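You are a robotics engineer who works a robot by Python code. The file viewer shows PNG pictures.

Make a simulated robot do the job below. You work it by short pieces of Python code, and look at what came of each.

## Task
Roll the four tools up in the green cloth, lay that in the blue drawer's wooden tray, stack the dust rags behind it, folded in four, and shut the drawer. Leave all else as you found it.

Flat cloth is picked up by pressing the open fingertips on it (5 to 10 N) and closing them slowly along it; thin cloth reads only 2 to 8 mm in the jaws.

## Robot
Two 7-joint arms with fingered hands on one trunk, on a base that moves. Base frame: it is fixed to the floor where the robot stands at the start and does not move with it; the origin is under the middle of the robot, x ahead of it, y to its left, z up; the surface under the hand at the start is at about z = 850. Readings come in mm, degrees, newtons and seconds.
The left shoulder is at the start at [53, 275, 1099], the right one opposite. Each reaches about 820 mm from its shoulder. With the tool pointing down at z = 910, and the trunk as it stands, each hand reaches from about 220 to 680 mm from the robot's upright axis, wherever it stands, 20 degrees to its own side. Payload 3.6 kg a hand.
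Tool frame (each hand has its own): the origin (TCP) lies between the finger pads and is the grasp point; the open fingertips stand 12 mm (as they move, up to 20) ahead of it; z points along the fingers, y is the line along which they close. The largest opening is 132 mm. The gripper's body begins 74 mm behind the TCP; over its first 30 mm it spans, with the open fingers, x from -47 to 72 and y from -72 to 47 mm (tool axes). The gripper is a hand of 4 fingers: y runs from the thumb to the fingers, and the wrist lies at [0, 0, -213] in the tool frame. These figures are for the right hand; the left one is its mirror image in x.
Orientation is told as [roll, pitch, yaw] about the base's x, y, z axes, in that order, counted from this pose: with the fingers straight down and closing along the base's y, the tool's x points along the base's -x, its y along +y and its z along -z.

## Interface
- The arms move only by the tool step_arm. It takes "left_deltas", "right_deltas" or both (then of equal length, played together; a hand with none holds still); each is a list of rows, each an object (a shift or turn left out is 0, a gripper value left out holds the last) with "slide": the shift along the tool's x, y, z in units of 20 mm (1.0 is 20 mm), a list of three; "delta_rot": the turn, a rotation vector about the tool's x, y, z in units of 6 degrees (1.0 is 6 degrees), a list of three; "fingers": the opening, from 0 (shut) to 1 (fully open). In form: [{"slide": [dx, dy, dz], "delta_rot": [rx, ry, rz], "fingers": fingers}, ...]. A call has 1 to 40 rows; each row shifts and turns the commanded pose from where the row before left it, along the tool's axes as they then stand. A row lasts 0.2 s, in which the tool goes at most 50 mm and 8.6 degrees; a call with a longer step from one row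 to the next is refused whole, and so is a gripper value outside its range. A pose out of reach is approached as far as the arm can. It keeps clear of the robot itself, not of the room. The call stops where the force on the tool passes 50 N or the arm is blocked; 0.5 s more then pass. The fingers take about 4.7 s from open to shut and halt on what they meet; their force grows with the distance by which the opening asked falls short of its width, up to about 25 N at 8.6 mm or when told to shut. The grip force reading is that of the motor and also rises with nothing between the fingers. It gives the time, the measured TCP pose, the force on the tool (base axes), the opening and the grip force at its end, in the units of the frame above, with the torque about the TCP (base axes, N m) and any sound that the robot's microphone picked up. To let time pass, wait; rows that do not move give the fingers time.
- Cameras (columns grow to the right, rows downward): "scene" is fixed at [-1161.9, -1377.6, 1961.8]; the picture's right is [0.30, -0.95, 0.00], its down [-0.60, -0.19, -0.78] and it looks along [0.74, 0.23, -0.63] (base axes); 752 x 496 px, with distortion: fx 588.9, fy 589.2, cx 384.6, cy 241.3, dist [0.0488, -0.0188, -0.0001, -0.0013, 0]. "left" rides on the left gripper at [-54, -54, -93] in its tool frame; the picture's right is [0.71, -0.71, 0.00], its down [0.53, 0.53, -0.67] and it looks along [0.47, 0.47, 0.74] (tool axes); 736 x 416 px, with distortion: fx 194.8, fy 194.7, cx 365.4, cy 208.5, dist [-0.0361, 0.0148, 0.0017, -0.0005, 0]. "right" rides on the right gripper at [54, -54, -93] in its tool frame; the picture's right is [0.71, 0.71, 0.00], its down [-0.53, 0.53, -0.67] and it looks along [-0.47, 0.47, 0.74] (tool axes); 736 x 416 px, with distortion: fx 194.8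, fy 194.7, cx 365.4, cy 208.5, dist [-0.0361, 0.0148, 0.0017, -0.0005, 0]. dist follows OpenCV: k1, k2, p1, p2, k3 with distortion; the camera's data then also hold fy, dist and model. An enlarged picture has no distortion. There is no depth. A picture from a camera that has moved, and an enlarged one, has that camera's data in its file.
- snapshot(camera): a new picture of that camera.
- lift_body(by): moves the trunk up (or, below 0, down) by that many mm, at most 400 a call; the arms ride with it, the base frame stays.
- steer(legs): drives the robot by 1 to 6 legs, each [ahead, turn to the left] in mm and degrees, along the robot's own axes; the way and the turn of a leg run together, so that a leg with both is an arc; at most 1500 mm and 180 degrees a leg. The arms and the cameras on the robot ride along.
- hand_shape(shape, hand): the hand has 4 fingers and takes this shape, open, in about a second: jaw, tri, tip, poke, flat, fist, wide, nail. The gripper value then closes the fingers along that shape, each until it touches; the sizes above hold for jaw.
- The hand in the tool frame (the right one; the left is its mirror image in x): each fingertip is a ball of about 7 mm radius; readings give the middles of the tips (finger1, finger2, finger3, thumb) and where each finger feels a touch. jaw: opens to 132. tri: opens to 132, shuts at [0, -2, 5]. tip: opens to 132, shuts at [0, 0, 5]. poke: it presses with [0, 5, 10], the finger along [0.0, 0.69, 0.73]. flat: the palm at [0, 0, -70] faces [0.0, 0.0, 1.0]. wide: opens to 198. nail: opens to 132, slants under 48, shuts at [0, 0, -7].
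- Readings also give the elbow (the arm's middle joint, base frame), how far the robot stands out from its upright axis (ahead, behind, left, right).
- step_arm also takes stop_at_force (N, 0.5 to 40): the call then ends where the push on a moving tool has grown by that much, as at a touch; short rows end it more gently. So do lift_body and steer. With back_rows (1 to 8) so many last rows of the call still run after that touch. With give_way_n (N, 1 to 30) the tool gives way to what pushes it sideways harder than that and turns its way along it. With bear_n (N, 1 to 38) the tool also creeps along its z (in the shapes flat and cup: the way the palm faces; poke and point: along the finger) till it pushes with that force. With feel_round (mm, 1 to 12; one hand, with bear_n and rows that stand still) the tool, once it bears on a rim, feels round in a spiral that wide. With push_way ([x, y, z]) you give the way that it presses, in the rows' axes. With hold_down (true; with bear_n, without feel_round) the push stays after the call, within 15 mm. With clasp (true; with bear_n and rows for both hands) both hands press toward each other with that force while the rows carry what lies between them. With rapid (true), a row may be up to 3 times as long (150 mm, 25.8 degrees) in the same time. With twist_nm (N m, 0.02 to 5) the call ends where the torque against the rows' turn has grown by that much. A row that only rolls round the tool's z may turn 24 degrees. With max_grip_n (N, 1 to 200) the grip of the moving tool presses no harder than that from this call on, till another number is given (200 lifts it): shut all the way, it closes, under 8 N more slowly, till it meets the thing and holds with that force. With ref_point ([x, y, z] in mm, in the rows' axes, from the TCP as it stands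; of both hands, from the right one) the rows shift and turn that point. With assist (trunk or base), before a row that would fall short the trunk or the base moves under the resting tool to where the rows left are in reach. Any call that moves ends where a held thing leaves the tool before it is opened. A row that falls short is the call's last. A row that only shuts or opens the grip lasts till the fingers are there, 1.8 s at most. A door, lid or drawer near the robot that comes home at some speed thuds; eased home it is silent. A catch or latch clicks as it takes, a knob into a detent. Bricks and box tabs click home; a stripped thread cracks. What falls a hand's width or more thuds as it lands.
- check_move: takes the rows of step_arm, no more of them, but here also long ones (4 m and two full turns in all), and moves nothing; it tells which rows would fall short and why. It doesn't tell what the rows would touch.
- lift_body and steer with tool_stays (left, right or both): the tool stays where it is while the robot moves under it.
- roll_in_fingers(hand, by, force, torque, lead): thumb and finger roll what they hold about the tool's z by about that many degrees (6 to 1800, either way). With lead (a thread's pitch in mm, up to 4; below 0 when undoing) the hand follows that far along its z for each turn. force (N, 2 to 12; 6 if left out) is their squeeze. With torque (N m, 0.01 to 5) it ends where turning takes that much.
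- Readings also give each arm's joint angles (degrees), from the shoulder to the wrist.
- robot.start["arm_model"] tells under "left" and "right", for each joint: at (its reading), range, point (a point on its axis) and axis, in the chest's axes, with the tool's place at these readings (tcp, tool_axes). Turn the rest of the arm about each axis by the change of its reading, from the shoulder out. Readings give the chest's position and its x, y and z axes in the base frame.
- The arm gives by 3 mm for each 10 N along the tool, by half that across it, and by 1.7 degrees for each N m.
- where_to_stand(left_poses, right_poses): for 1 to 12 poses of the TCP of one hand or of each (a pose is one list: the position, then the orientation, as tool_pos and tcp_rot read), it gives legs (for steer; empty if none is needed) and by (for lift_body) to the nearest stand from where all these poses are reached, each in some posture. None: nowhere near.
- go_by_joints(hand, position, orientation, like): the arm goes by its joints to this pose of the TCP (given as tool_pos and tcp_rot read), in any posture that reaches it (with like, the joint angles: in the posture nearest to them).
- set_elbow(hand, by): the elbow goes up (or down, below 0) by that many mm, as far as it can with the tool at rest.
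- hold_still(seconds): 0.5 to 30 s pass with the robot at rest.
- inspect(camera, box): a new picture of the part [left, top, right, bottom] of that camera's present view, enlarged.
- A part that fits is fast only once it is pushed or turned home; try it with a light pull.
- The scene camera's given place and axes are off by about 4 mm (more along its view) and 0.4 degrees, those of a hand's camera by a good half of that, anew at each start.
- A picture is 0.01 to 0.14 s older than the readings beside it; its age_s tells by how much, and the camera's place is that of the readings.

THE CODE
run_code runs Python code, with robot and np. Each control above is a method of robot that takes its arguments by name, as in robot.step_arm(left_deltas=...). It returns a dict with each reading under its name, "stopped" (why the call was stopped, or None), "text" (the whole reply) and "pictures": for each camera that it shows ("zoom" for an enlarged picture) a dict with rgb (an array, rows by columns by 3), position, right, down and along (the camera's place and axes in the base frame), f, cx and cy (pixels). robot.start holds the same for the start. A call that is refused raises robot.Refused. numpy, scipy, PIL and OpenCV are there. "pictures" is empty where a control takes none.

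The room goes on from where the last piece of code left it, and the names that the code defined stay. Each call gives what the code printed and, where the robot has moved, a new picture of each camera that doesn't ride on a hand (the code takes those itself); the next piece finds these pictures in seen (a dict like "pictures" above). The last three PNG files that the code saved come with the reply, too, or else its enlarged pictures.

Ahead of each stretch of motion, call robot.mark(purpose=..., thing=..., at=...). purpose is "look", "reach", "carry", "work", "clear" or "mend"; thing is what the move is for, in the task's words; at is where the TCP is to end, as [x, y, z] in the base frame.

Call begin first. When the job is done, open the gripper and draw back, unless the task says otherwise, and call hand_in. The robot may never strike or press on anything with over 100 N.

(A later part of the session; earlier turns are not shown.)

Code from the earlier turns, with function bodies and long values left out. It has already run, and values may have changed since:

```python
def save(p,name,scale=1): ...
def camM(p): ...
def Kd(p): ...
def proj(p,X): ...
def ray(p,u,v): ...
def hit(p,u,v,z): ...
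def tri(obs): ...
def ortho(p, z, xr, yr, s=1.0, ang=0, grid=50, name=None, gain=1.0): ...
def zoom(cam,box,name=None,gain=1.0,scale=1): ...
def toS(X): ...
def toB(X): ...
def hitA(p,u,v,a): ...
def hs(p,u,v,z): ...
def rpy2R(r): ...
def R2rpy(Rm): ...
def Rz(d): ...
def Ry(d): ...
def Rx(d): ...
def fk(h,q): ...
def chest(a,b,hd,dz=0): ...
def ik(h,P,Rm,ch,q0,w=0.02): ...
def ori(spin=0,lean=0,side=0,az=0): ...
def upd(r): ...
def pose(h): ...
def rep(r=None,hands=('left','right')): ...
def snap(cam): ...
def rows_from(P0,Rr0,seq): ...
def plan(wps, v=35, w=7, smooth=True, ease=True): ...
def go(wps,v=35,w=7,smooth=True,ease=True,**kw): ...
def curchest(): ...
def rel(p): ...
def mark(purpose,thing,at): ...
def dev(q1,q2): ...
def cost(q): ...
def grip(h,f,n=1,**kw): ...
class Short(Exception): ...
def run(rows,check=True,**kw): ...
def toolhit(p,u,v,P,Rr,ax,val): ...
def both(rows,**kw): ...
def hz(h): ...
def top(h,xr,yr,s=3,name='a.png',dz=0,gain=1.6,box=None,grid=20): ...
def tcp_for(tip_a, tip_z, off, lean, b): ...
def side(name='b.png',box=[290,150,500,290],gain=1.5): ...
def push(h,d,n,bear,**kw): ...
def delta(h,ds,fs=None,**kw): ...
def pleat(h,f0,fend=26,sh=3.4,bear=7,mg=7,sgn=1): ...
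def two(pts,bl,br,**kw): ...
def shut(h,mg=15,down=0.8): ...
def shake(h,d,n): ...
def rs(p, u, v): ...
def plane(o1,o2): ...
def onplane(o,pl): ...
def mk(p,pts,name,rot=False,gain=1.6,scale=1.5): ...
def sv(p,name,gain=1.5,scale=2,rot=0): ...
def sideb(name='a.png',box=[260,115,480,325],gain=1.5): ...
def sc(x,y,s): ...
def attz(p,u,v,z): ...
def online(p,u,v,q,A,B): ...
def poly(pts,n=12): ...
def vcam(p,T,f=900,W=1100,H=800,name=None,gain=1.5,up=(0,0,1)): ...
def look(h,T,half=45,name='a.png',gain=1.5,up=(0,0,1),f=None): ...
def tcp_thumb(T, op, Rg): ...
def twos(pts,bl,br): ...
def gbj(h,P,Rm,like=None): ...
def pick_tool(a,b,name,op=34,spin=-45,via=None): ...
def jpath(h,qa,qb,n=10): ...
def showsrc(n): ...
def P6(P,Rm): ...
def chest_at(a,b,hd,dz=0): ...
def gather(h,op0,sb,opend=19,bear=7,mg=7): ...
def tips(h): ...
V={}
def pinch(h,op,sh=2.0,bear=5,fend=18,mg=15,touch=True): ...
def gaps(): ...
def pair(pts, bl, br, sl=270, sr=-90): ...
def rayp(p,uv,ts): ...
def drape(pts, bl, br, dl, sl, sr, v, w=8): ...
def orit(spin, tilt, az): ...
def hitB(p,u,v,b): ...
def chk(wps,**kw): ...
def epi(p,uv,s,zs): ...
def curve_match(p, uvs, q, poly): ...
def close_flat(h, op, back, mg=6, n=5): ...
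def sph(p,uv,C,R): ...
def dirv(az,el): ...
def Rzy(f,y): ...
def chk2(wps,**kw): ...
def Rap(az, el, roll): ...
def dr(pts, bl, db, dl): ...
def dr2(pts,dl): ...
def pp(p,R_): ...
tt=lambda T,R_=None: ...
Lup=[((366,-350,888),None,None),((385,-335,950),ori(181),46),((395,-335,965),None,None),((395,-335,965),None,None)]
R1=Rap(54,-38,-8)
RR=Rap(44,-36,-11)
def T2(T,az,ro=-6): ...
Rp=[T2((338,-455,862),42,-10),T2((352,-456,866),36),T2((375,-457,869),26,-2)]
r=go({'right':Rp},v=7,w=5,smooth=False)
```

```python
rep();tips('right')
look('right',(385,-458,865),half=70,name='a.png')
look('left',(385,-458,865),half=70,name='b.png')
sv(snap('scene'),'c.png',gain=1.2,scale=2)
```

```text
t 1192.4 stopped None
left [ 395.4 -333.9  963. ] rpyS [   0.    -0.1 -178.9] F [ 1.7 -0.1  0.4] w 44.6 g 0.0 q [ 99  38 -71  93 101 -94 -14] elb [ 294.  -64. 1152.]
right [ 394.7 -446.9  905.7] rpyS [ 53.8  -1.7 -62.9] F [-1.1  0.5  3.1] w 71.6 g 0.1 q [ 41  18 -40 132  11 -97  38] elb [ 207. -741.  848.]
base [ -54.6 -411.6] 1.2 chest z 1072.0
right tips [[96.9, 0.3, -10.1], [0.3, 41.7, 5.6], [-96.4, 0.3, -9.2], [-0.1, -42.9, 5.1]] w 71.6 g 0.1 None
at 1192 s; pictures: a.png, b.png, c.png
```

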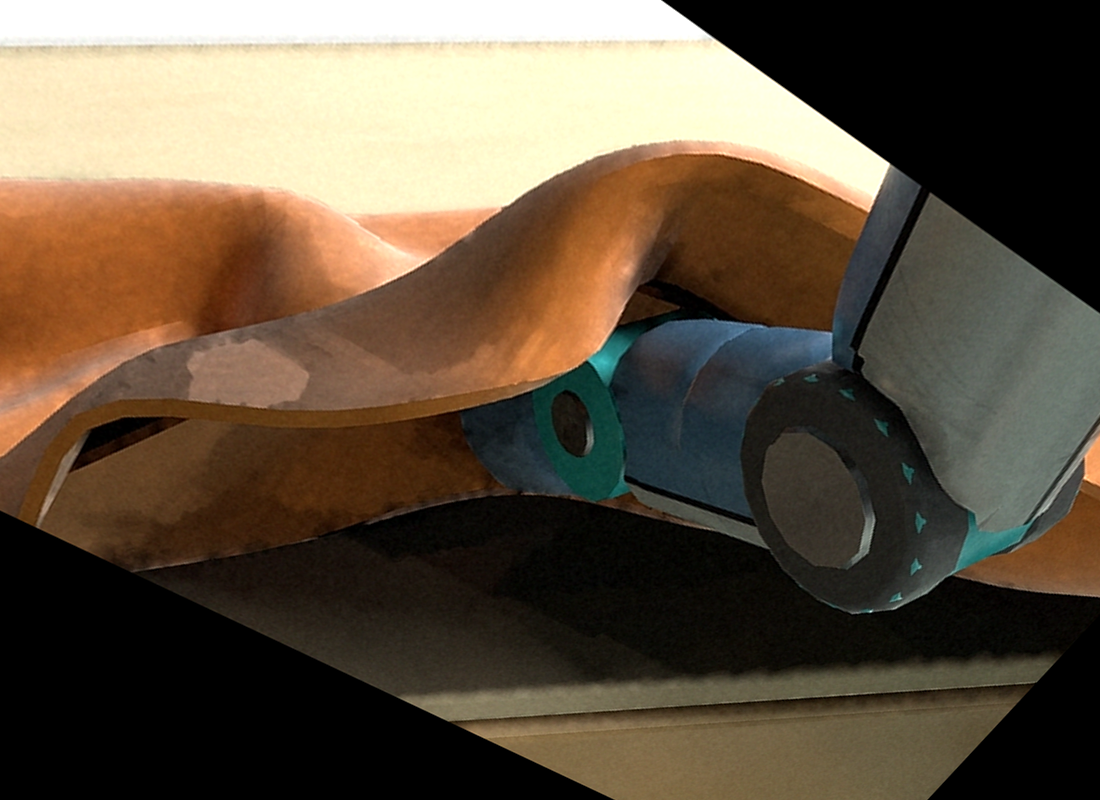

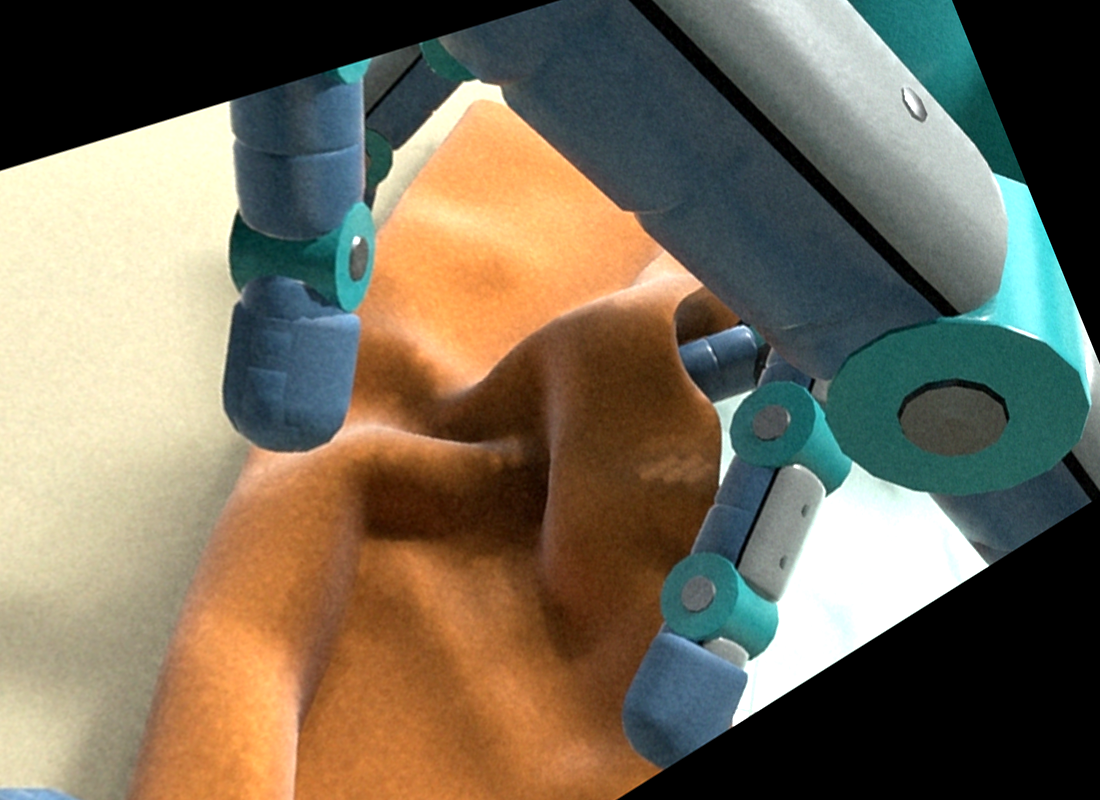

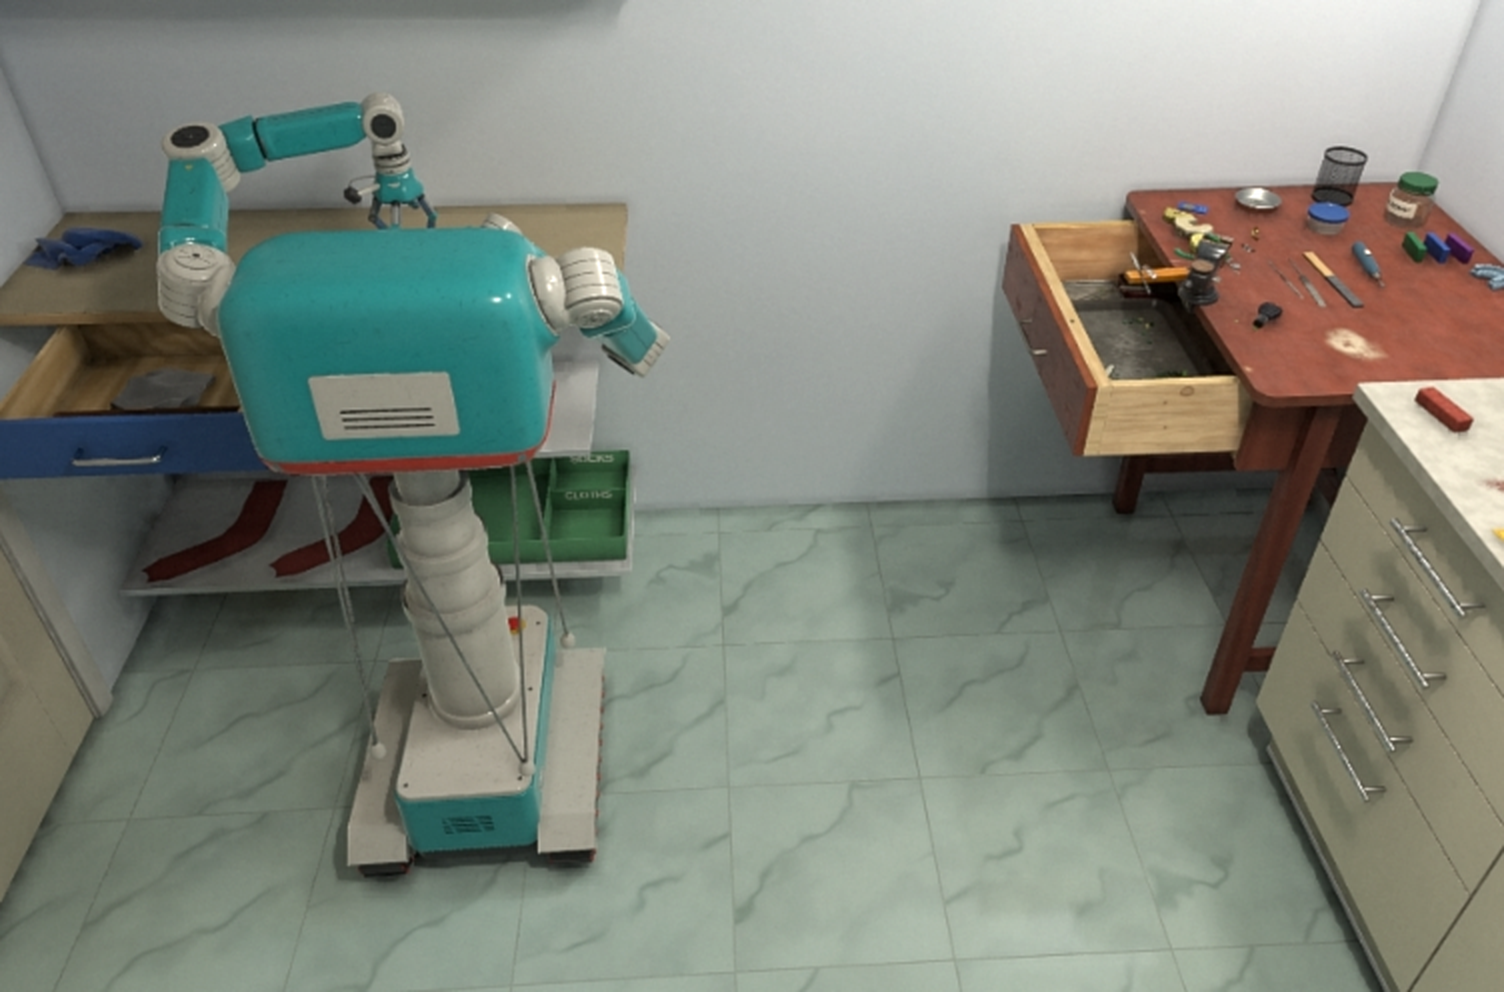

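```python
mark('work','orange rag',T2((392,-458,890),20,0)[0])
r=go({'right':[T2((380,-457,882),23,-1),T2((392,-458,890),20,0)]},v=8,w=4,stop_at_force=8)
rep(hands=('right',));tips('right')
look('right',(395,-458,875),half=80,name='a.png')
look('left',(390,-458,870),half=70,name='b.png')
```

```text
t 1194.1 stopped None
right [ 412.4 -449.9  927.3] rpyS [ 54.2  -0.2 -70. ] F [-1.3  0.5  2.9] w 72.0 g 0.1 q [  45   15  -38  129    8 -103   42] elb [ 222. -720.  858.]
base [ -54.6 -411.6] 1.2 chest z 1072.0
right tips [[96.9, 0.3, -10.1], [0.3, 41.7, 5.6], [-96.4, 0.3, -9.2], [-0.1, -42.9, 5.1]] w 72.0 g 0.1 None
at 1195 s; pictures: scene, a.png, b.png
```

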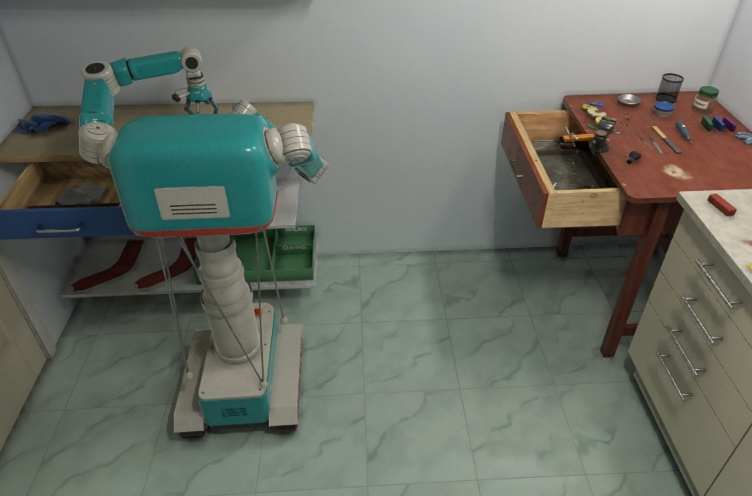

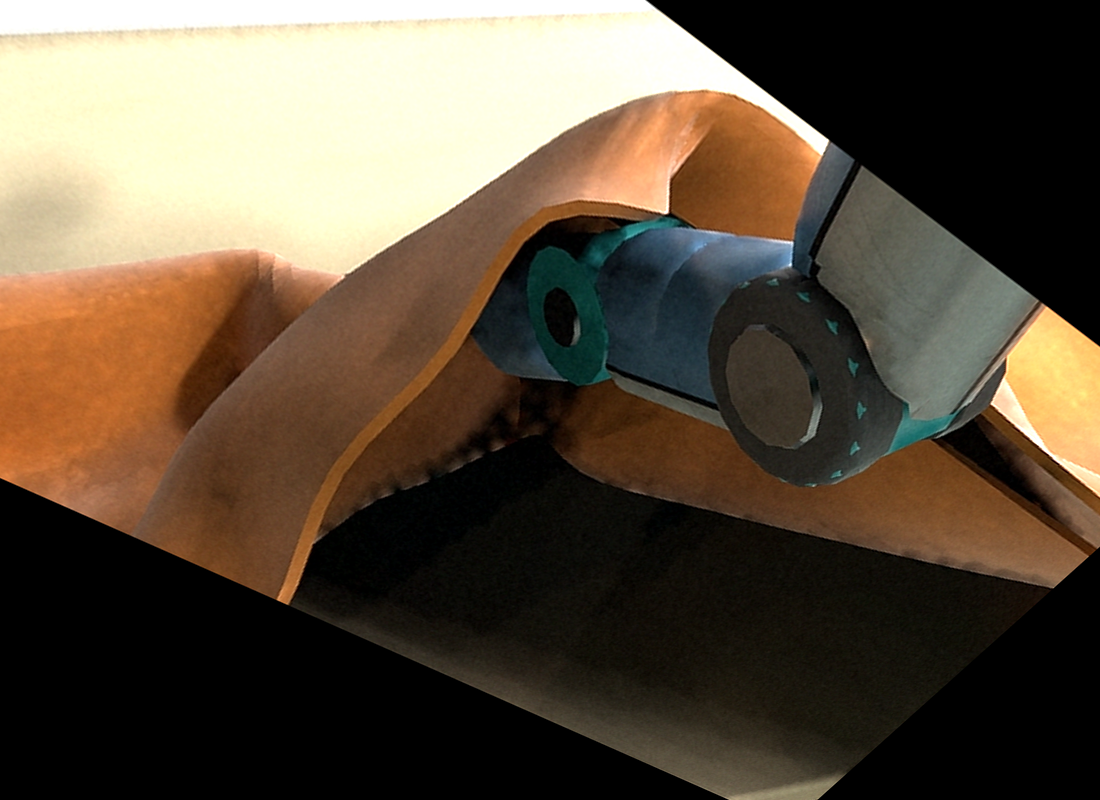

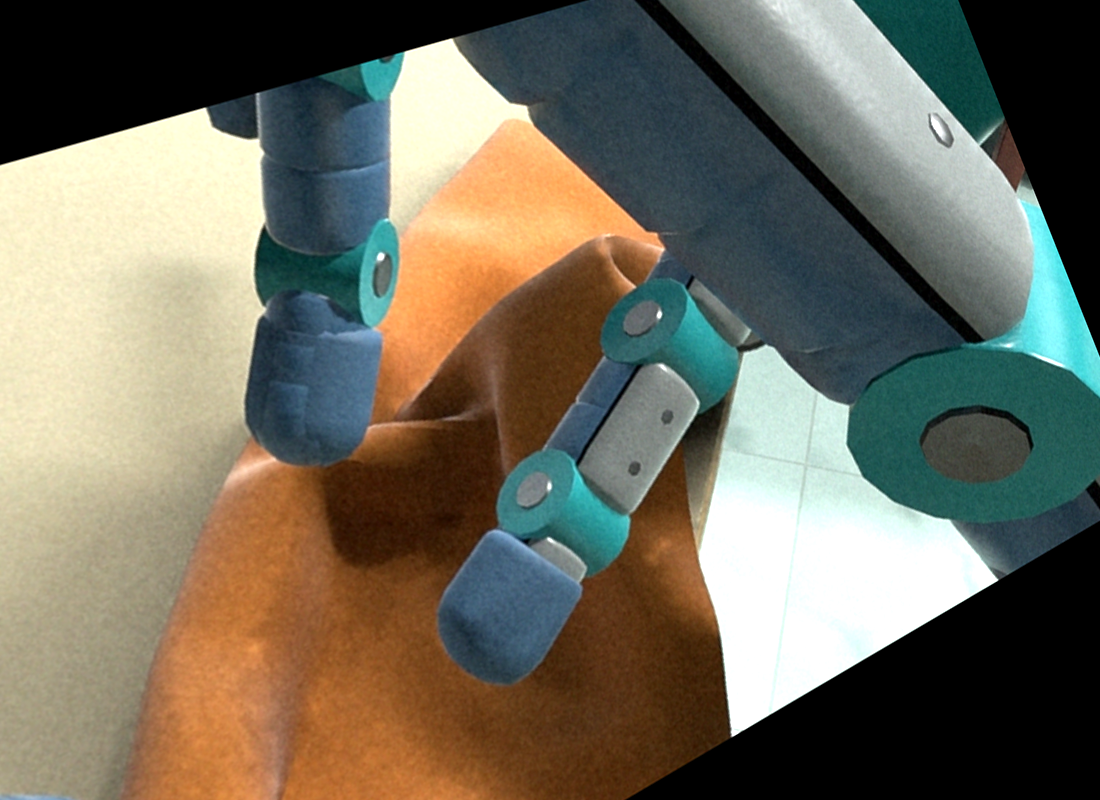

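```python
wp=[T2((380,-462,881),22,0),T2((352,-472,873),27,0),T2((322,-490,872),34,0)]
print(chk2({'right':wp},v=10,w=4))
for P_,az in [((330,-590,950),44),((340,-610,960),50),((350,-620,960),50)]:
    print(P_,az,chk2({'right':wp+[(P_,Rap(az,-36,0),None)]},v=[10,10,14,35],w=6))
top('left',(310,470),(-600,-300),s=4,name='a.png',dz=8)
```

```text
(10, 'right hand would fall short: row 10 (row 10: joint 4 at its end (1 is at the shoulder); short by 4.0 mm and 1.0 degrees; the last pose is in reach with the trunk moved by 50.0 mm; with assist the robot looks for a place from which the rows are in reach)')
(330, -590, 950) 44 (12, 'right hand would fall short: row 8, 9, 10, 11, 12 (row 8: joint 4 at its end (1 is at the shoulder); short by 6.0 mm and 1.0 degrees; the last pose is in reach with the trunk moved by 50.0 mm; with assist the robot looks for a place from which the rows are in reach)')
(340, -610, 960) 50 (13, 'right hand would fall short: row 8, 9, 10, 11, 12, 13 (row 8: joint 4 at its end (1 is at the shoulder); short by 4.0 mm and 1.0 degrees; another posture of the arm reaches the last pose; with assist the robot looks for a place from which the rows are in reach)')
(350, -620, 960) 50 (13, 'right hand would fall short: row 8, 9, 10, 11, 12, 13 (row 8: joint 4 at its end (1 is at the shoulder); short by 5.0 mm and 1.0 degrees; another posture of the arm reaches the last pose; with assist the robot looks for a place from which the rows are in reach)')
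at 1195 s; pictures: scene, a.png
```

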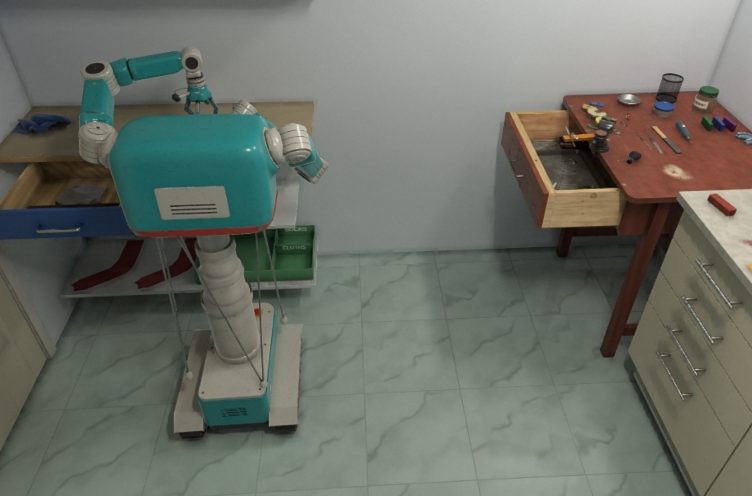

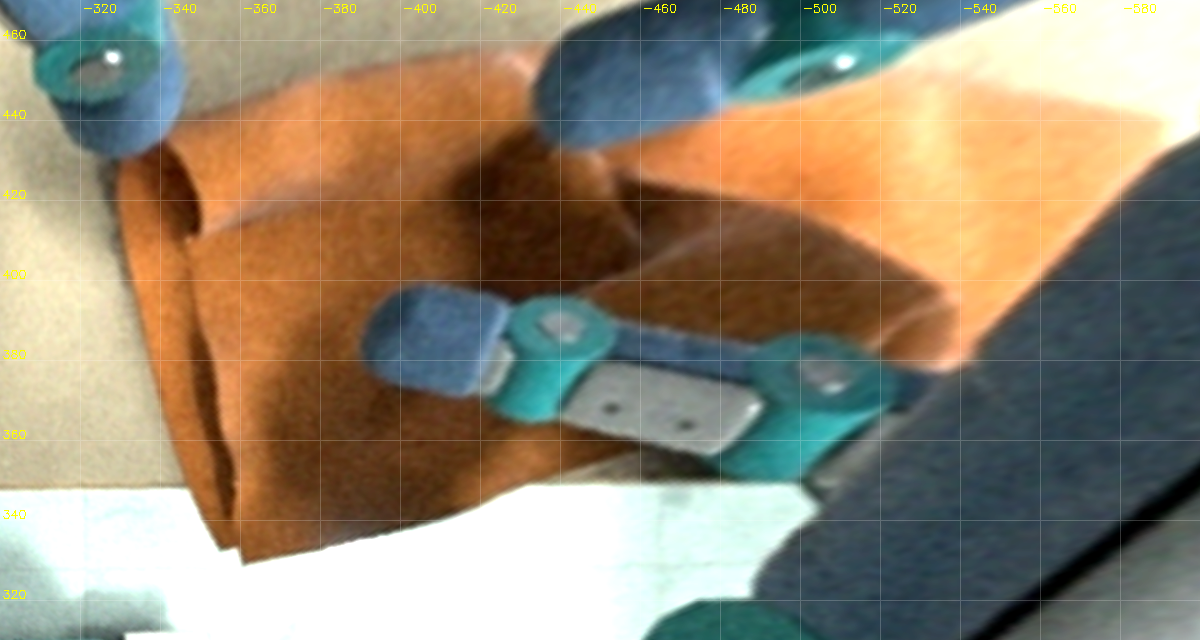

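```python
def T3(T,az,el,ro=0,op=72): R_=Rap(az,el,ro);return (tcp_thumb(T,op,R_),R_,None)
for wp in ([T3((380,-462,881),24,-36),T3((354,-472,873),34,-36),T3((330,-490,872),46,-36)],
           [T3((380,-462,881),24,-36),T3((354,-472,873),34,-38),T3((332,-492,874),46,-40)]):
  print(chk2({'right':wp},v=10,w=4))
  for P_,az,el in [((350,-570,950),62,-40),((360,-590,960),70,-40),((370,-600,950),75,-35),((360,-600,940),75,-45)]:
    print(P_,az,chk2({'right':wp+[(P_,Rap(az,el,0),None)]},v=[10,10,14,35],w=6))
```

```text
(9, 'every row is in reach')
(350, -570, 950) 62 (11, 'every row is in reach')
(360, -590, 960) 70 (12, 'every row is in reach')
(370, -600, 950) 75 (13, 'every row is in reach')
(360, -600, 940) 75 (13, 'every row is in reach')
(9, 'every row is in reach')
(350, -570, 950) 62 (11, 'every row is in reach')
(360, -590, 960) 70 (12, 'every row is in reach')
(370, -600, 950) 75 (13, 'every row is in reach')
(360, -600, 940) 75 (13, 'every row is in reach')
at 1195 s; pictures: scene
```

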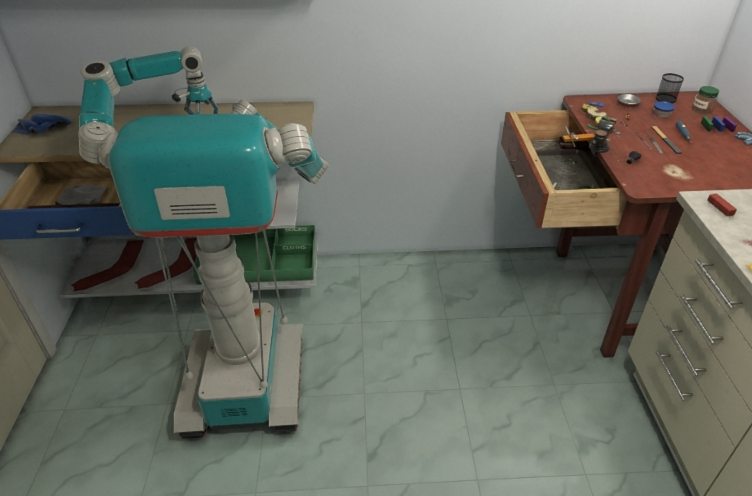

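```python
wp=[T3((380,-462,881),24,-36),T3((354,-472,873),34,-36),T3((330,-490,872),46,-36)]
mark('clear','orange rag',wp[-1][0])
r=go({'right':wp},v=10,w=4)
rep(hands=('right',))
look('right',(390,-458,870),half=80,name='a.png')
look('left',(390,-458,870),half=70,name='b.png')
top('left',(310,470),(-600,-300),s=4,name='c.png',dz=8)
```

```text
t 1196.8 stopped None
right [ 344.7 -474.6  908.7] rpyS [ 54.    0.4 -43.9] F [-1.1  0.8  2.8] w 72.0 g 0.0 q [ 33  29 -30 142  34 -87  26] elb [ 173. -809.  843.]
base [ -54.6 -411.6] 1.2 chest z 1072.0
at 1197 s; pictures: scene, a.png, b.png, c.png
```

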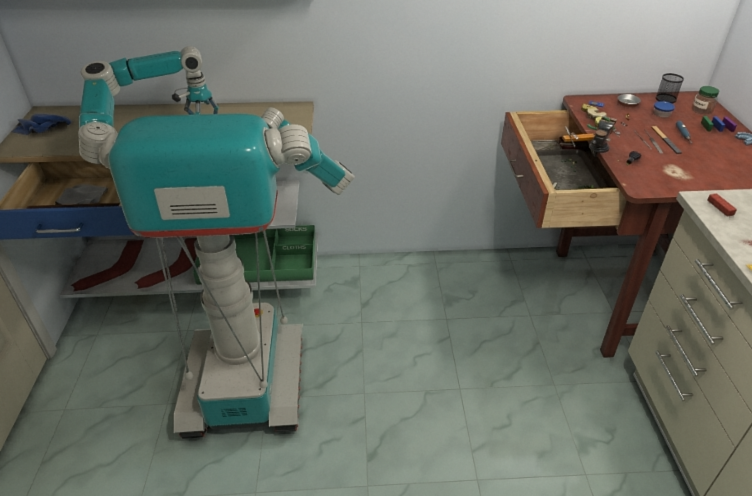

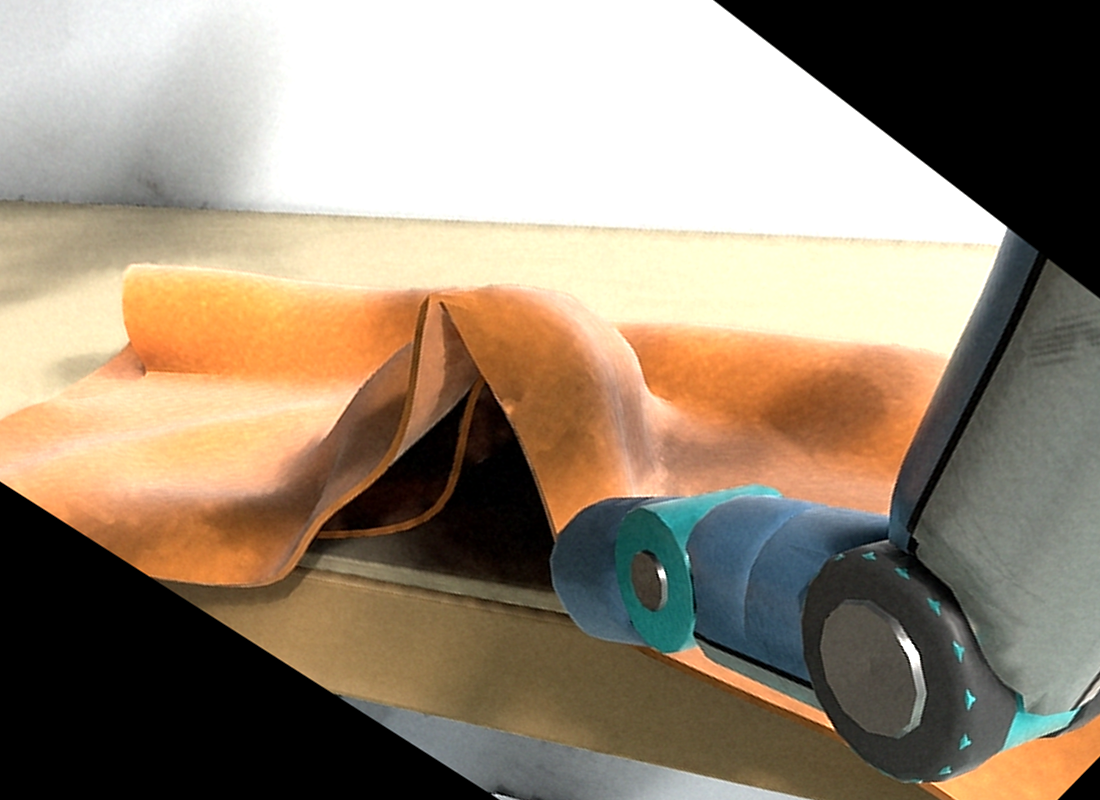

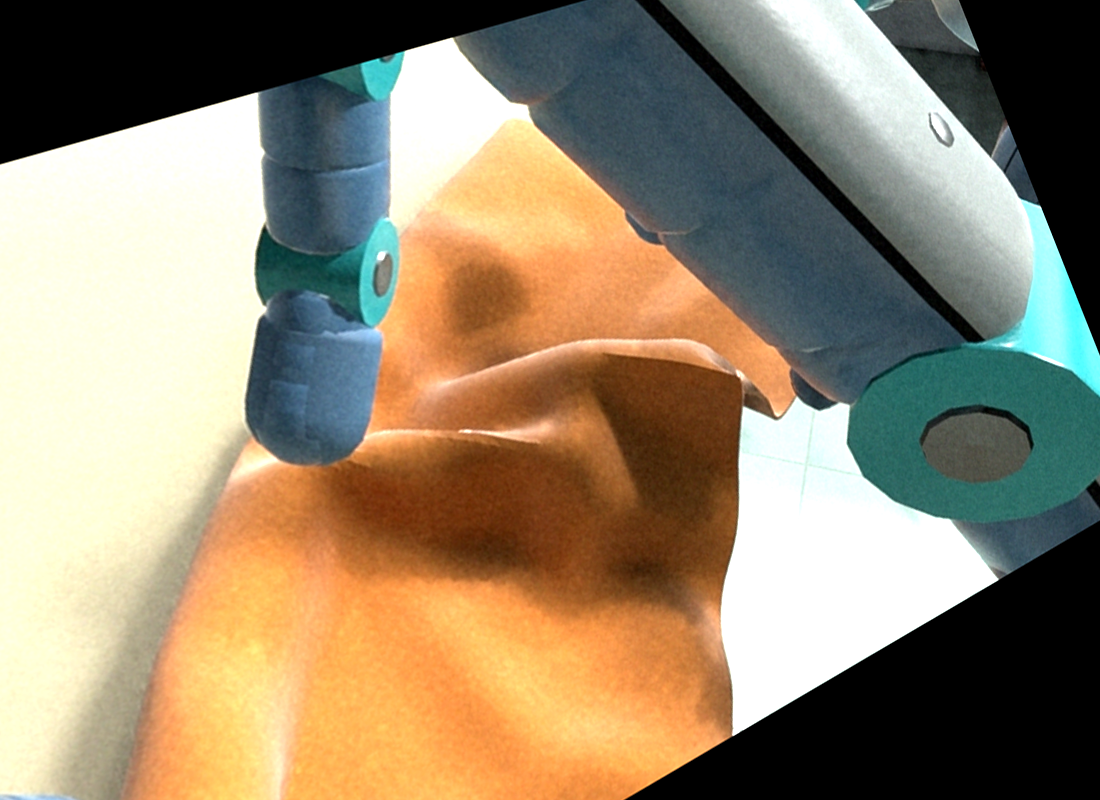

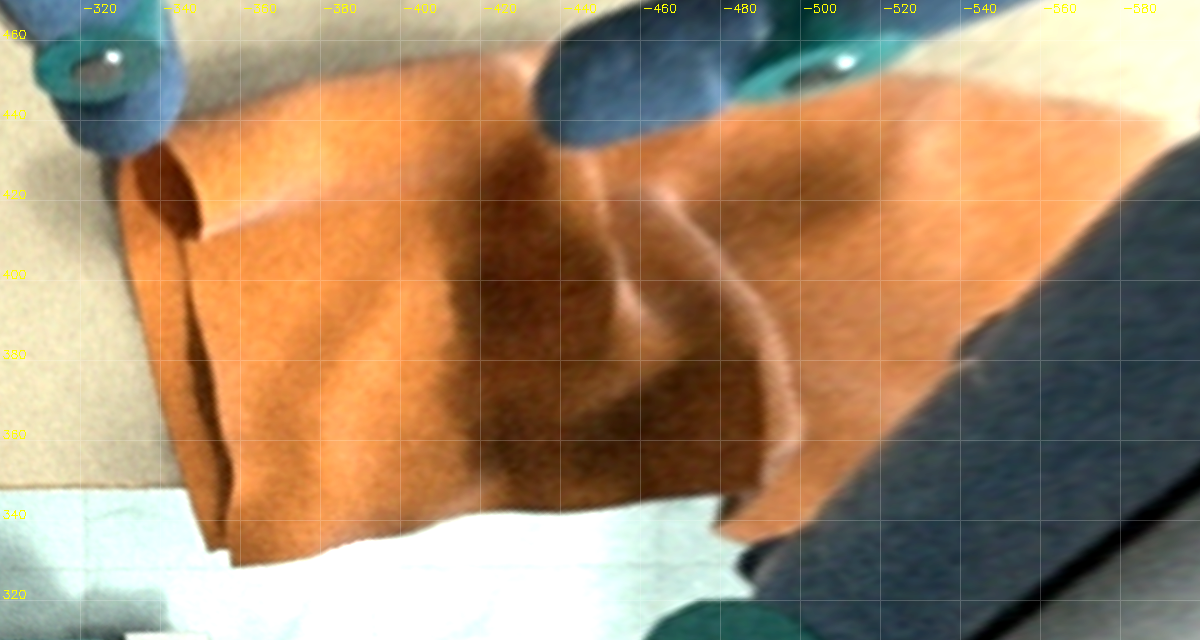

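```python
W={'right':[((345,-560,945),Rap(62,-36,0),None),((365,-630,950),Rap(75,-32,0),45),((365,-635,950),Rap(75,-32,0),45)],
   'left':[((394,-345,961),ori(181),56),((390,-430,945),ori(181),56),((388,-456,912),ori(181),56)]}
print(chk2(W,v=28,w=6))
mark('reach','orange rag',(388,-456,866))
r=go(W,v=28,w=6)
rep()
top('left',(310,470),(-600,-300),s=4,name='a.png',dz=8)
look('right',(390,-458,875),half=50,name='b.png')
look('left',(388,-458,870),half=70,name='c.png')
```

```text
(9, 'every row is in reach')
t 1199.6 stopped None
left [ 388.1 -455.7  912.2] rpyS [   0.     0.  -178.9] F [ 1.5 -0.5  0.4] w 54.4 g 0.1 q [101  16 -75  76  97 -89 -10] elb [ 303. -178. 1127.]
right [ 365.1 -634.3  950.8] rpyS [ 58.   -0.3 -15.2] F [-1.5  0.8  2.1] w 43.9 g 0.0 q [ 22  51   4 122  99 -78 -31] elb [ 110. -926.  900.]
base [ -54.6 -411.6] 1.2 chest z 1071.9
at 1200 s; pictures: scene, a.png, b.png, c.png
```

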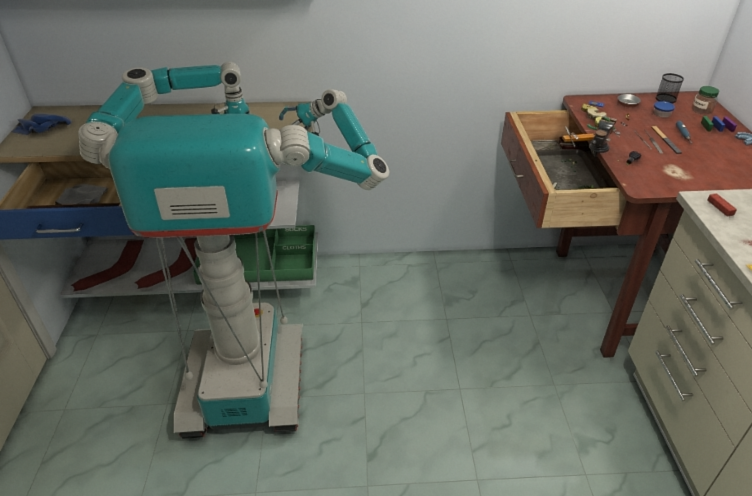

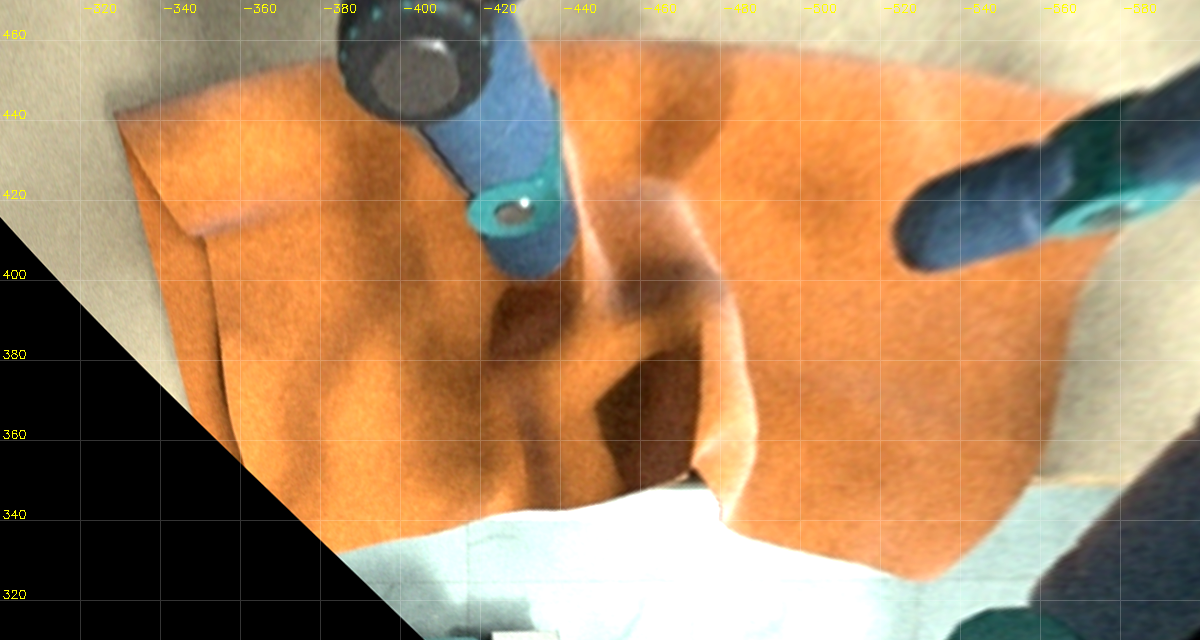

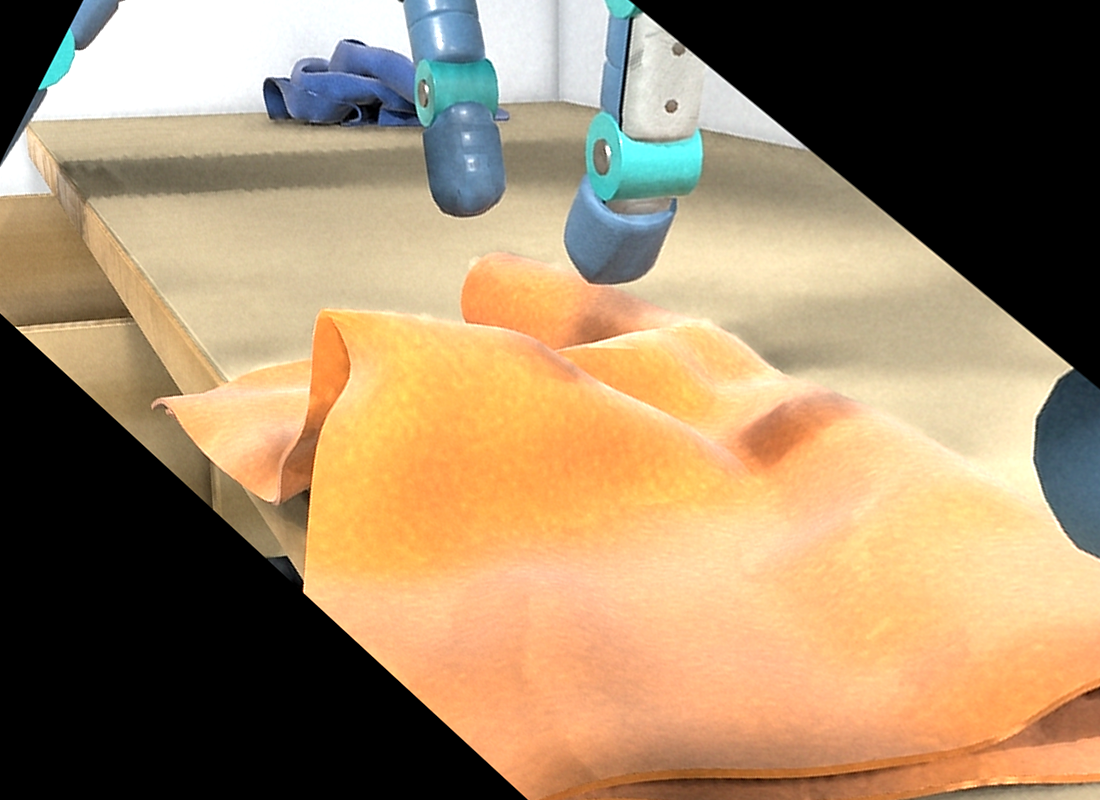

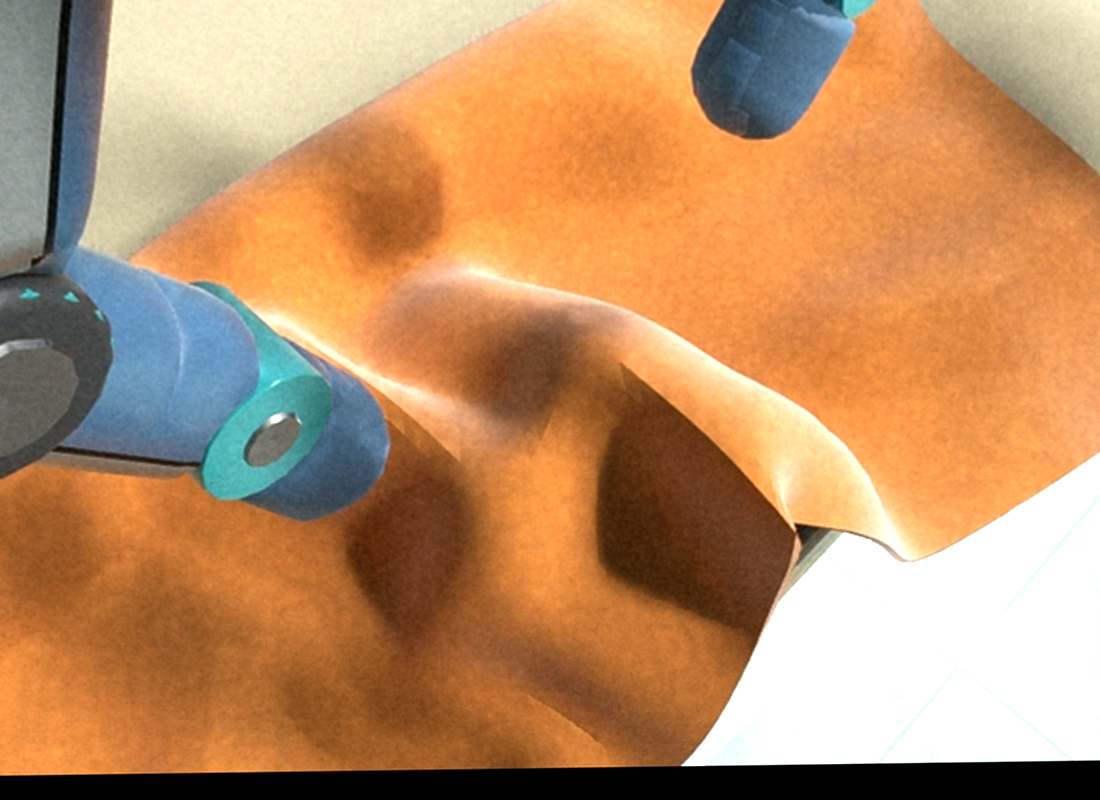

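```python
r=go({'left':[((391,-456,885),ori(181),None),((391,-456,864.5),ori(181),None)]},v=[14,7],stop_at_force=2.0)
rep(hands=('left',));tips('left')
z0=pose('left')[0][2]
mark('work','orange rag',(391,-456,z0))
rows=[{'fingers':f/132.} for f in (50,44,38,32,26,20,14)]
r=upd(robot.step_arm(left_deltas=rows+[{}],max_grip_n=10));tips('left');rep(hands=('left',))
look('right',(390,-458,875),half=45,name='b.png')
look('left',(388,-458,870),half=70,name='c.png')
```

```text
t 1202.1 stopped None
left [ 390.7 -455.8  865.1] rpyS [   0.    -0.1 -179.5] F [ 1.5 -0.   0.7] w 54.4 g 0.1 q [ 96  15 -78  76  93 -86 -11] elb [ 304. -180. 1100.]
base [ -54.6 -411.6] 1.2 chest z 1071.9
left tips [[-95.6, -0.7, -10.4], [0.4, 33.2, 5.8], [97.1, 0.0, -10.2], [-0.3, -34.4, 5.4]] w 54.4 g 0.1 None
left tips [[-78.9, 0.4, 2.9], [0.6, 3.6, 0.9], [77.6, -0.7, 2.9], [0.3, -9.7, 3.2]] w 12.2 g 4.5 None
t 1205.0 stopped None
left [ 391.5 -455.7  864.9] rpyS [   0.    -0.1 -179.5] F [ 1.7 -0.1  0.6] w 12.2 g 4.5 q [ 96  15 -78  76  93 -86 -11] elb [ 304. -180. 1100.]
base [ -54.6 -411.6] 1.2 chest z 1071.9
at 1205 s; pictures: scene, b.png, c.png
```

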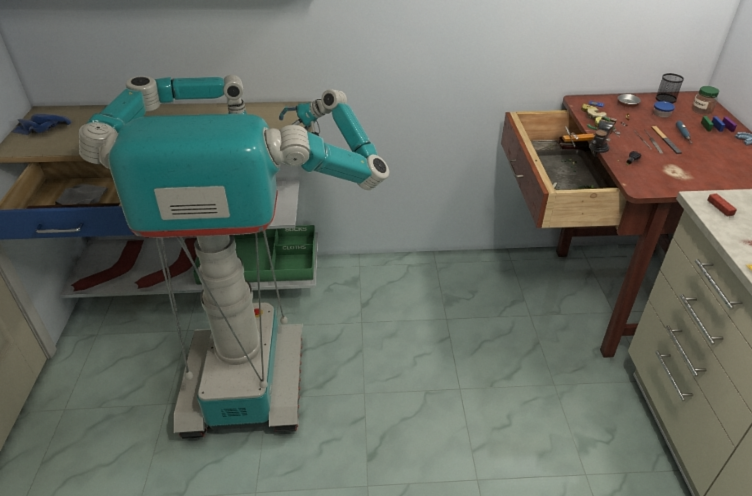

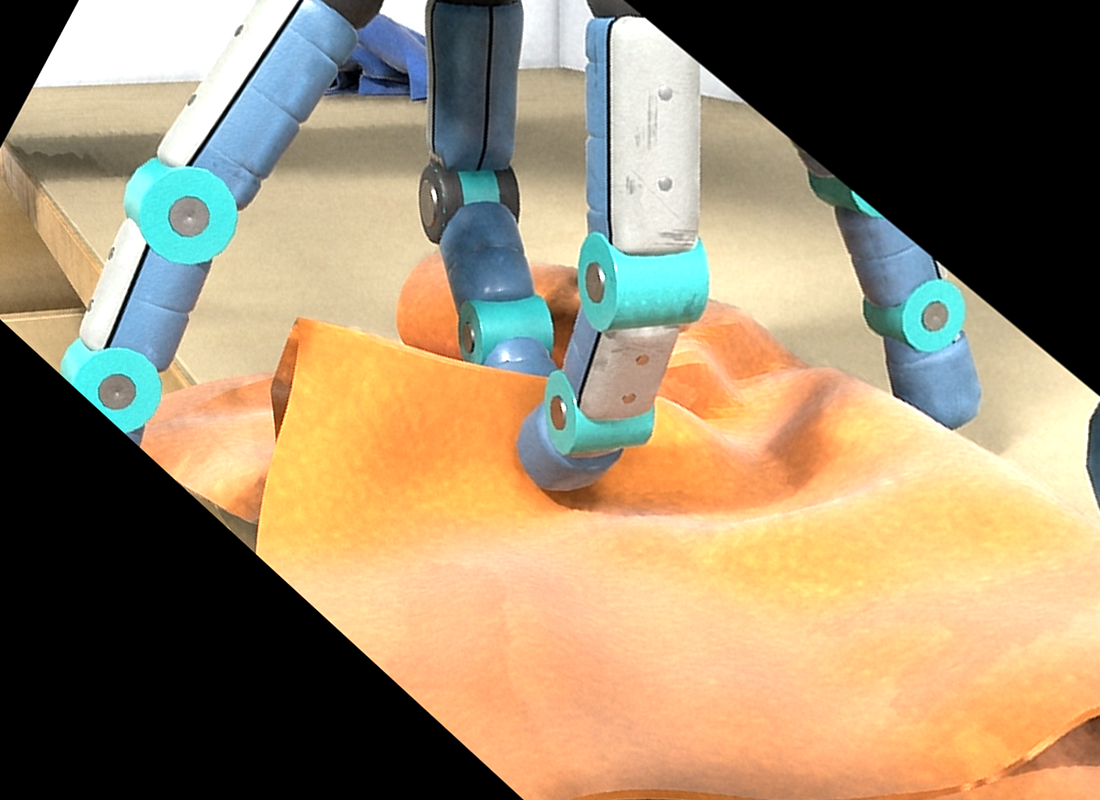

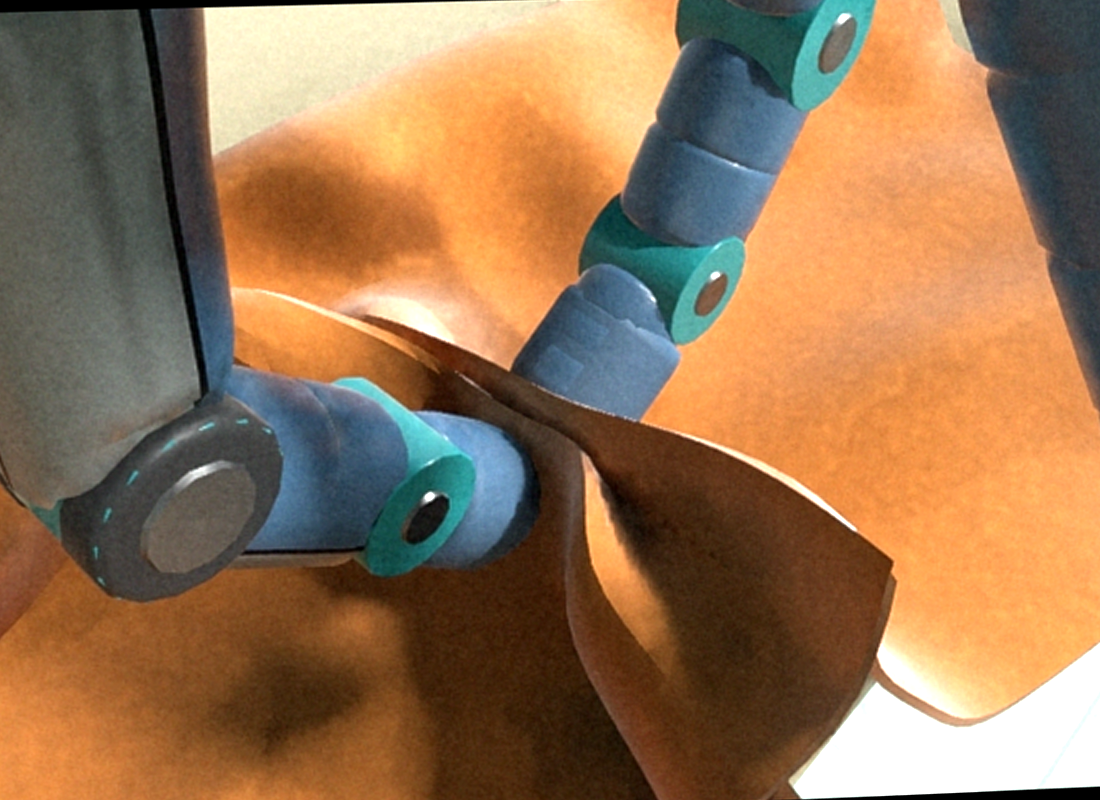

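```python
r=shut('left',mg=12,down=0.0)
mark('carry','orange rag',(391,-456,900))
r=go({'left':[((391,-456,902),ori(181),None)]},v=9)
rep(hands=('left',));tips('left')
look('right',(390,-470,875),half=60,name='b.png')
look('left',(388,-450,870),half=95,name='c.png')
```

```text
left shut gap 14.2 w 11.2 g 11.3 None
t 1207.4 stopped None
left [ 390.  -456.8  902.1] rpyS [   0.    0. -179.] F [ 1.7 -0.3  0.4] w 11.2 g 11.9 q [ 99  16 -75  76  95 -89 -10] elb [ 304. -180. 1119.]
base [ -54.6 -411.6] 1.2 chest z 1071.9
left tips [[-75.0, 0.7, 4.2], [-0.1, 4.8, 1.9], [76.7, 0.0, 3.1], [-0.1, -9.4, 2.6]] w 11.2 g 11.9 None
at 1208 s; pictures: scene, b.png, c.png
```

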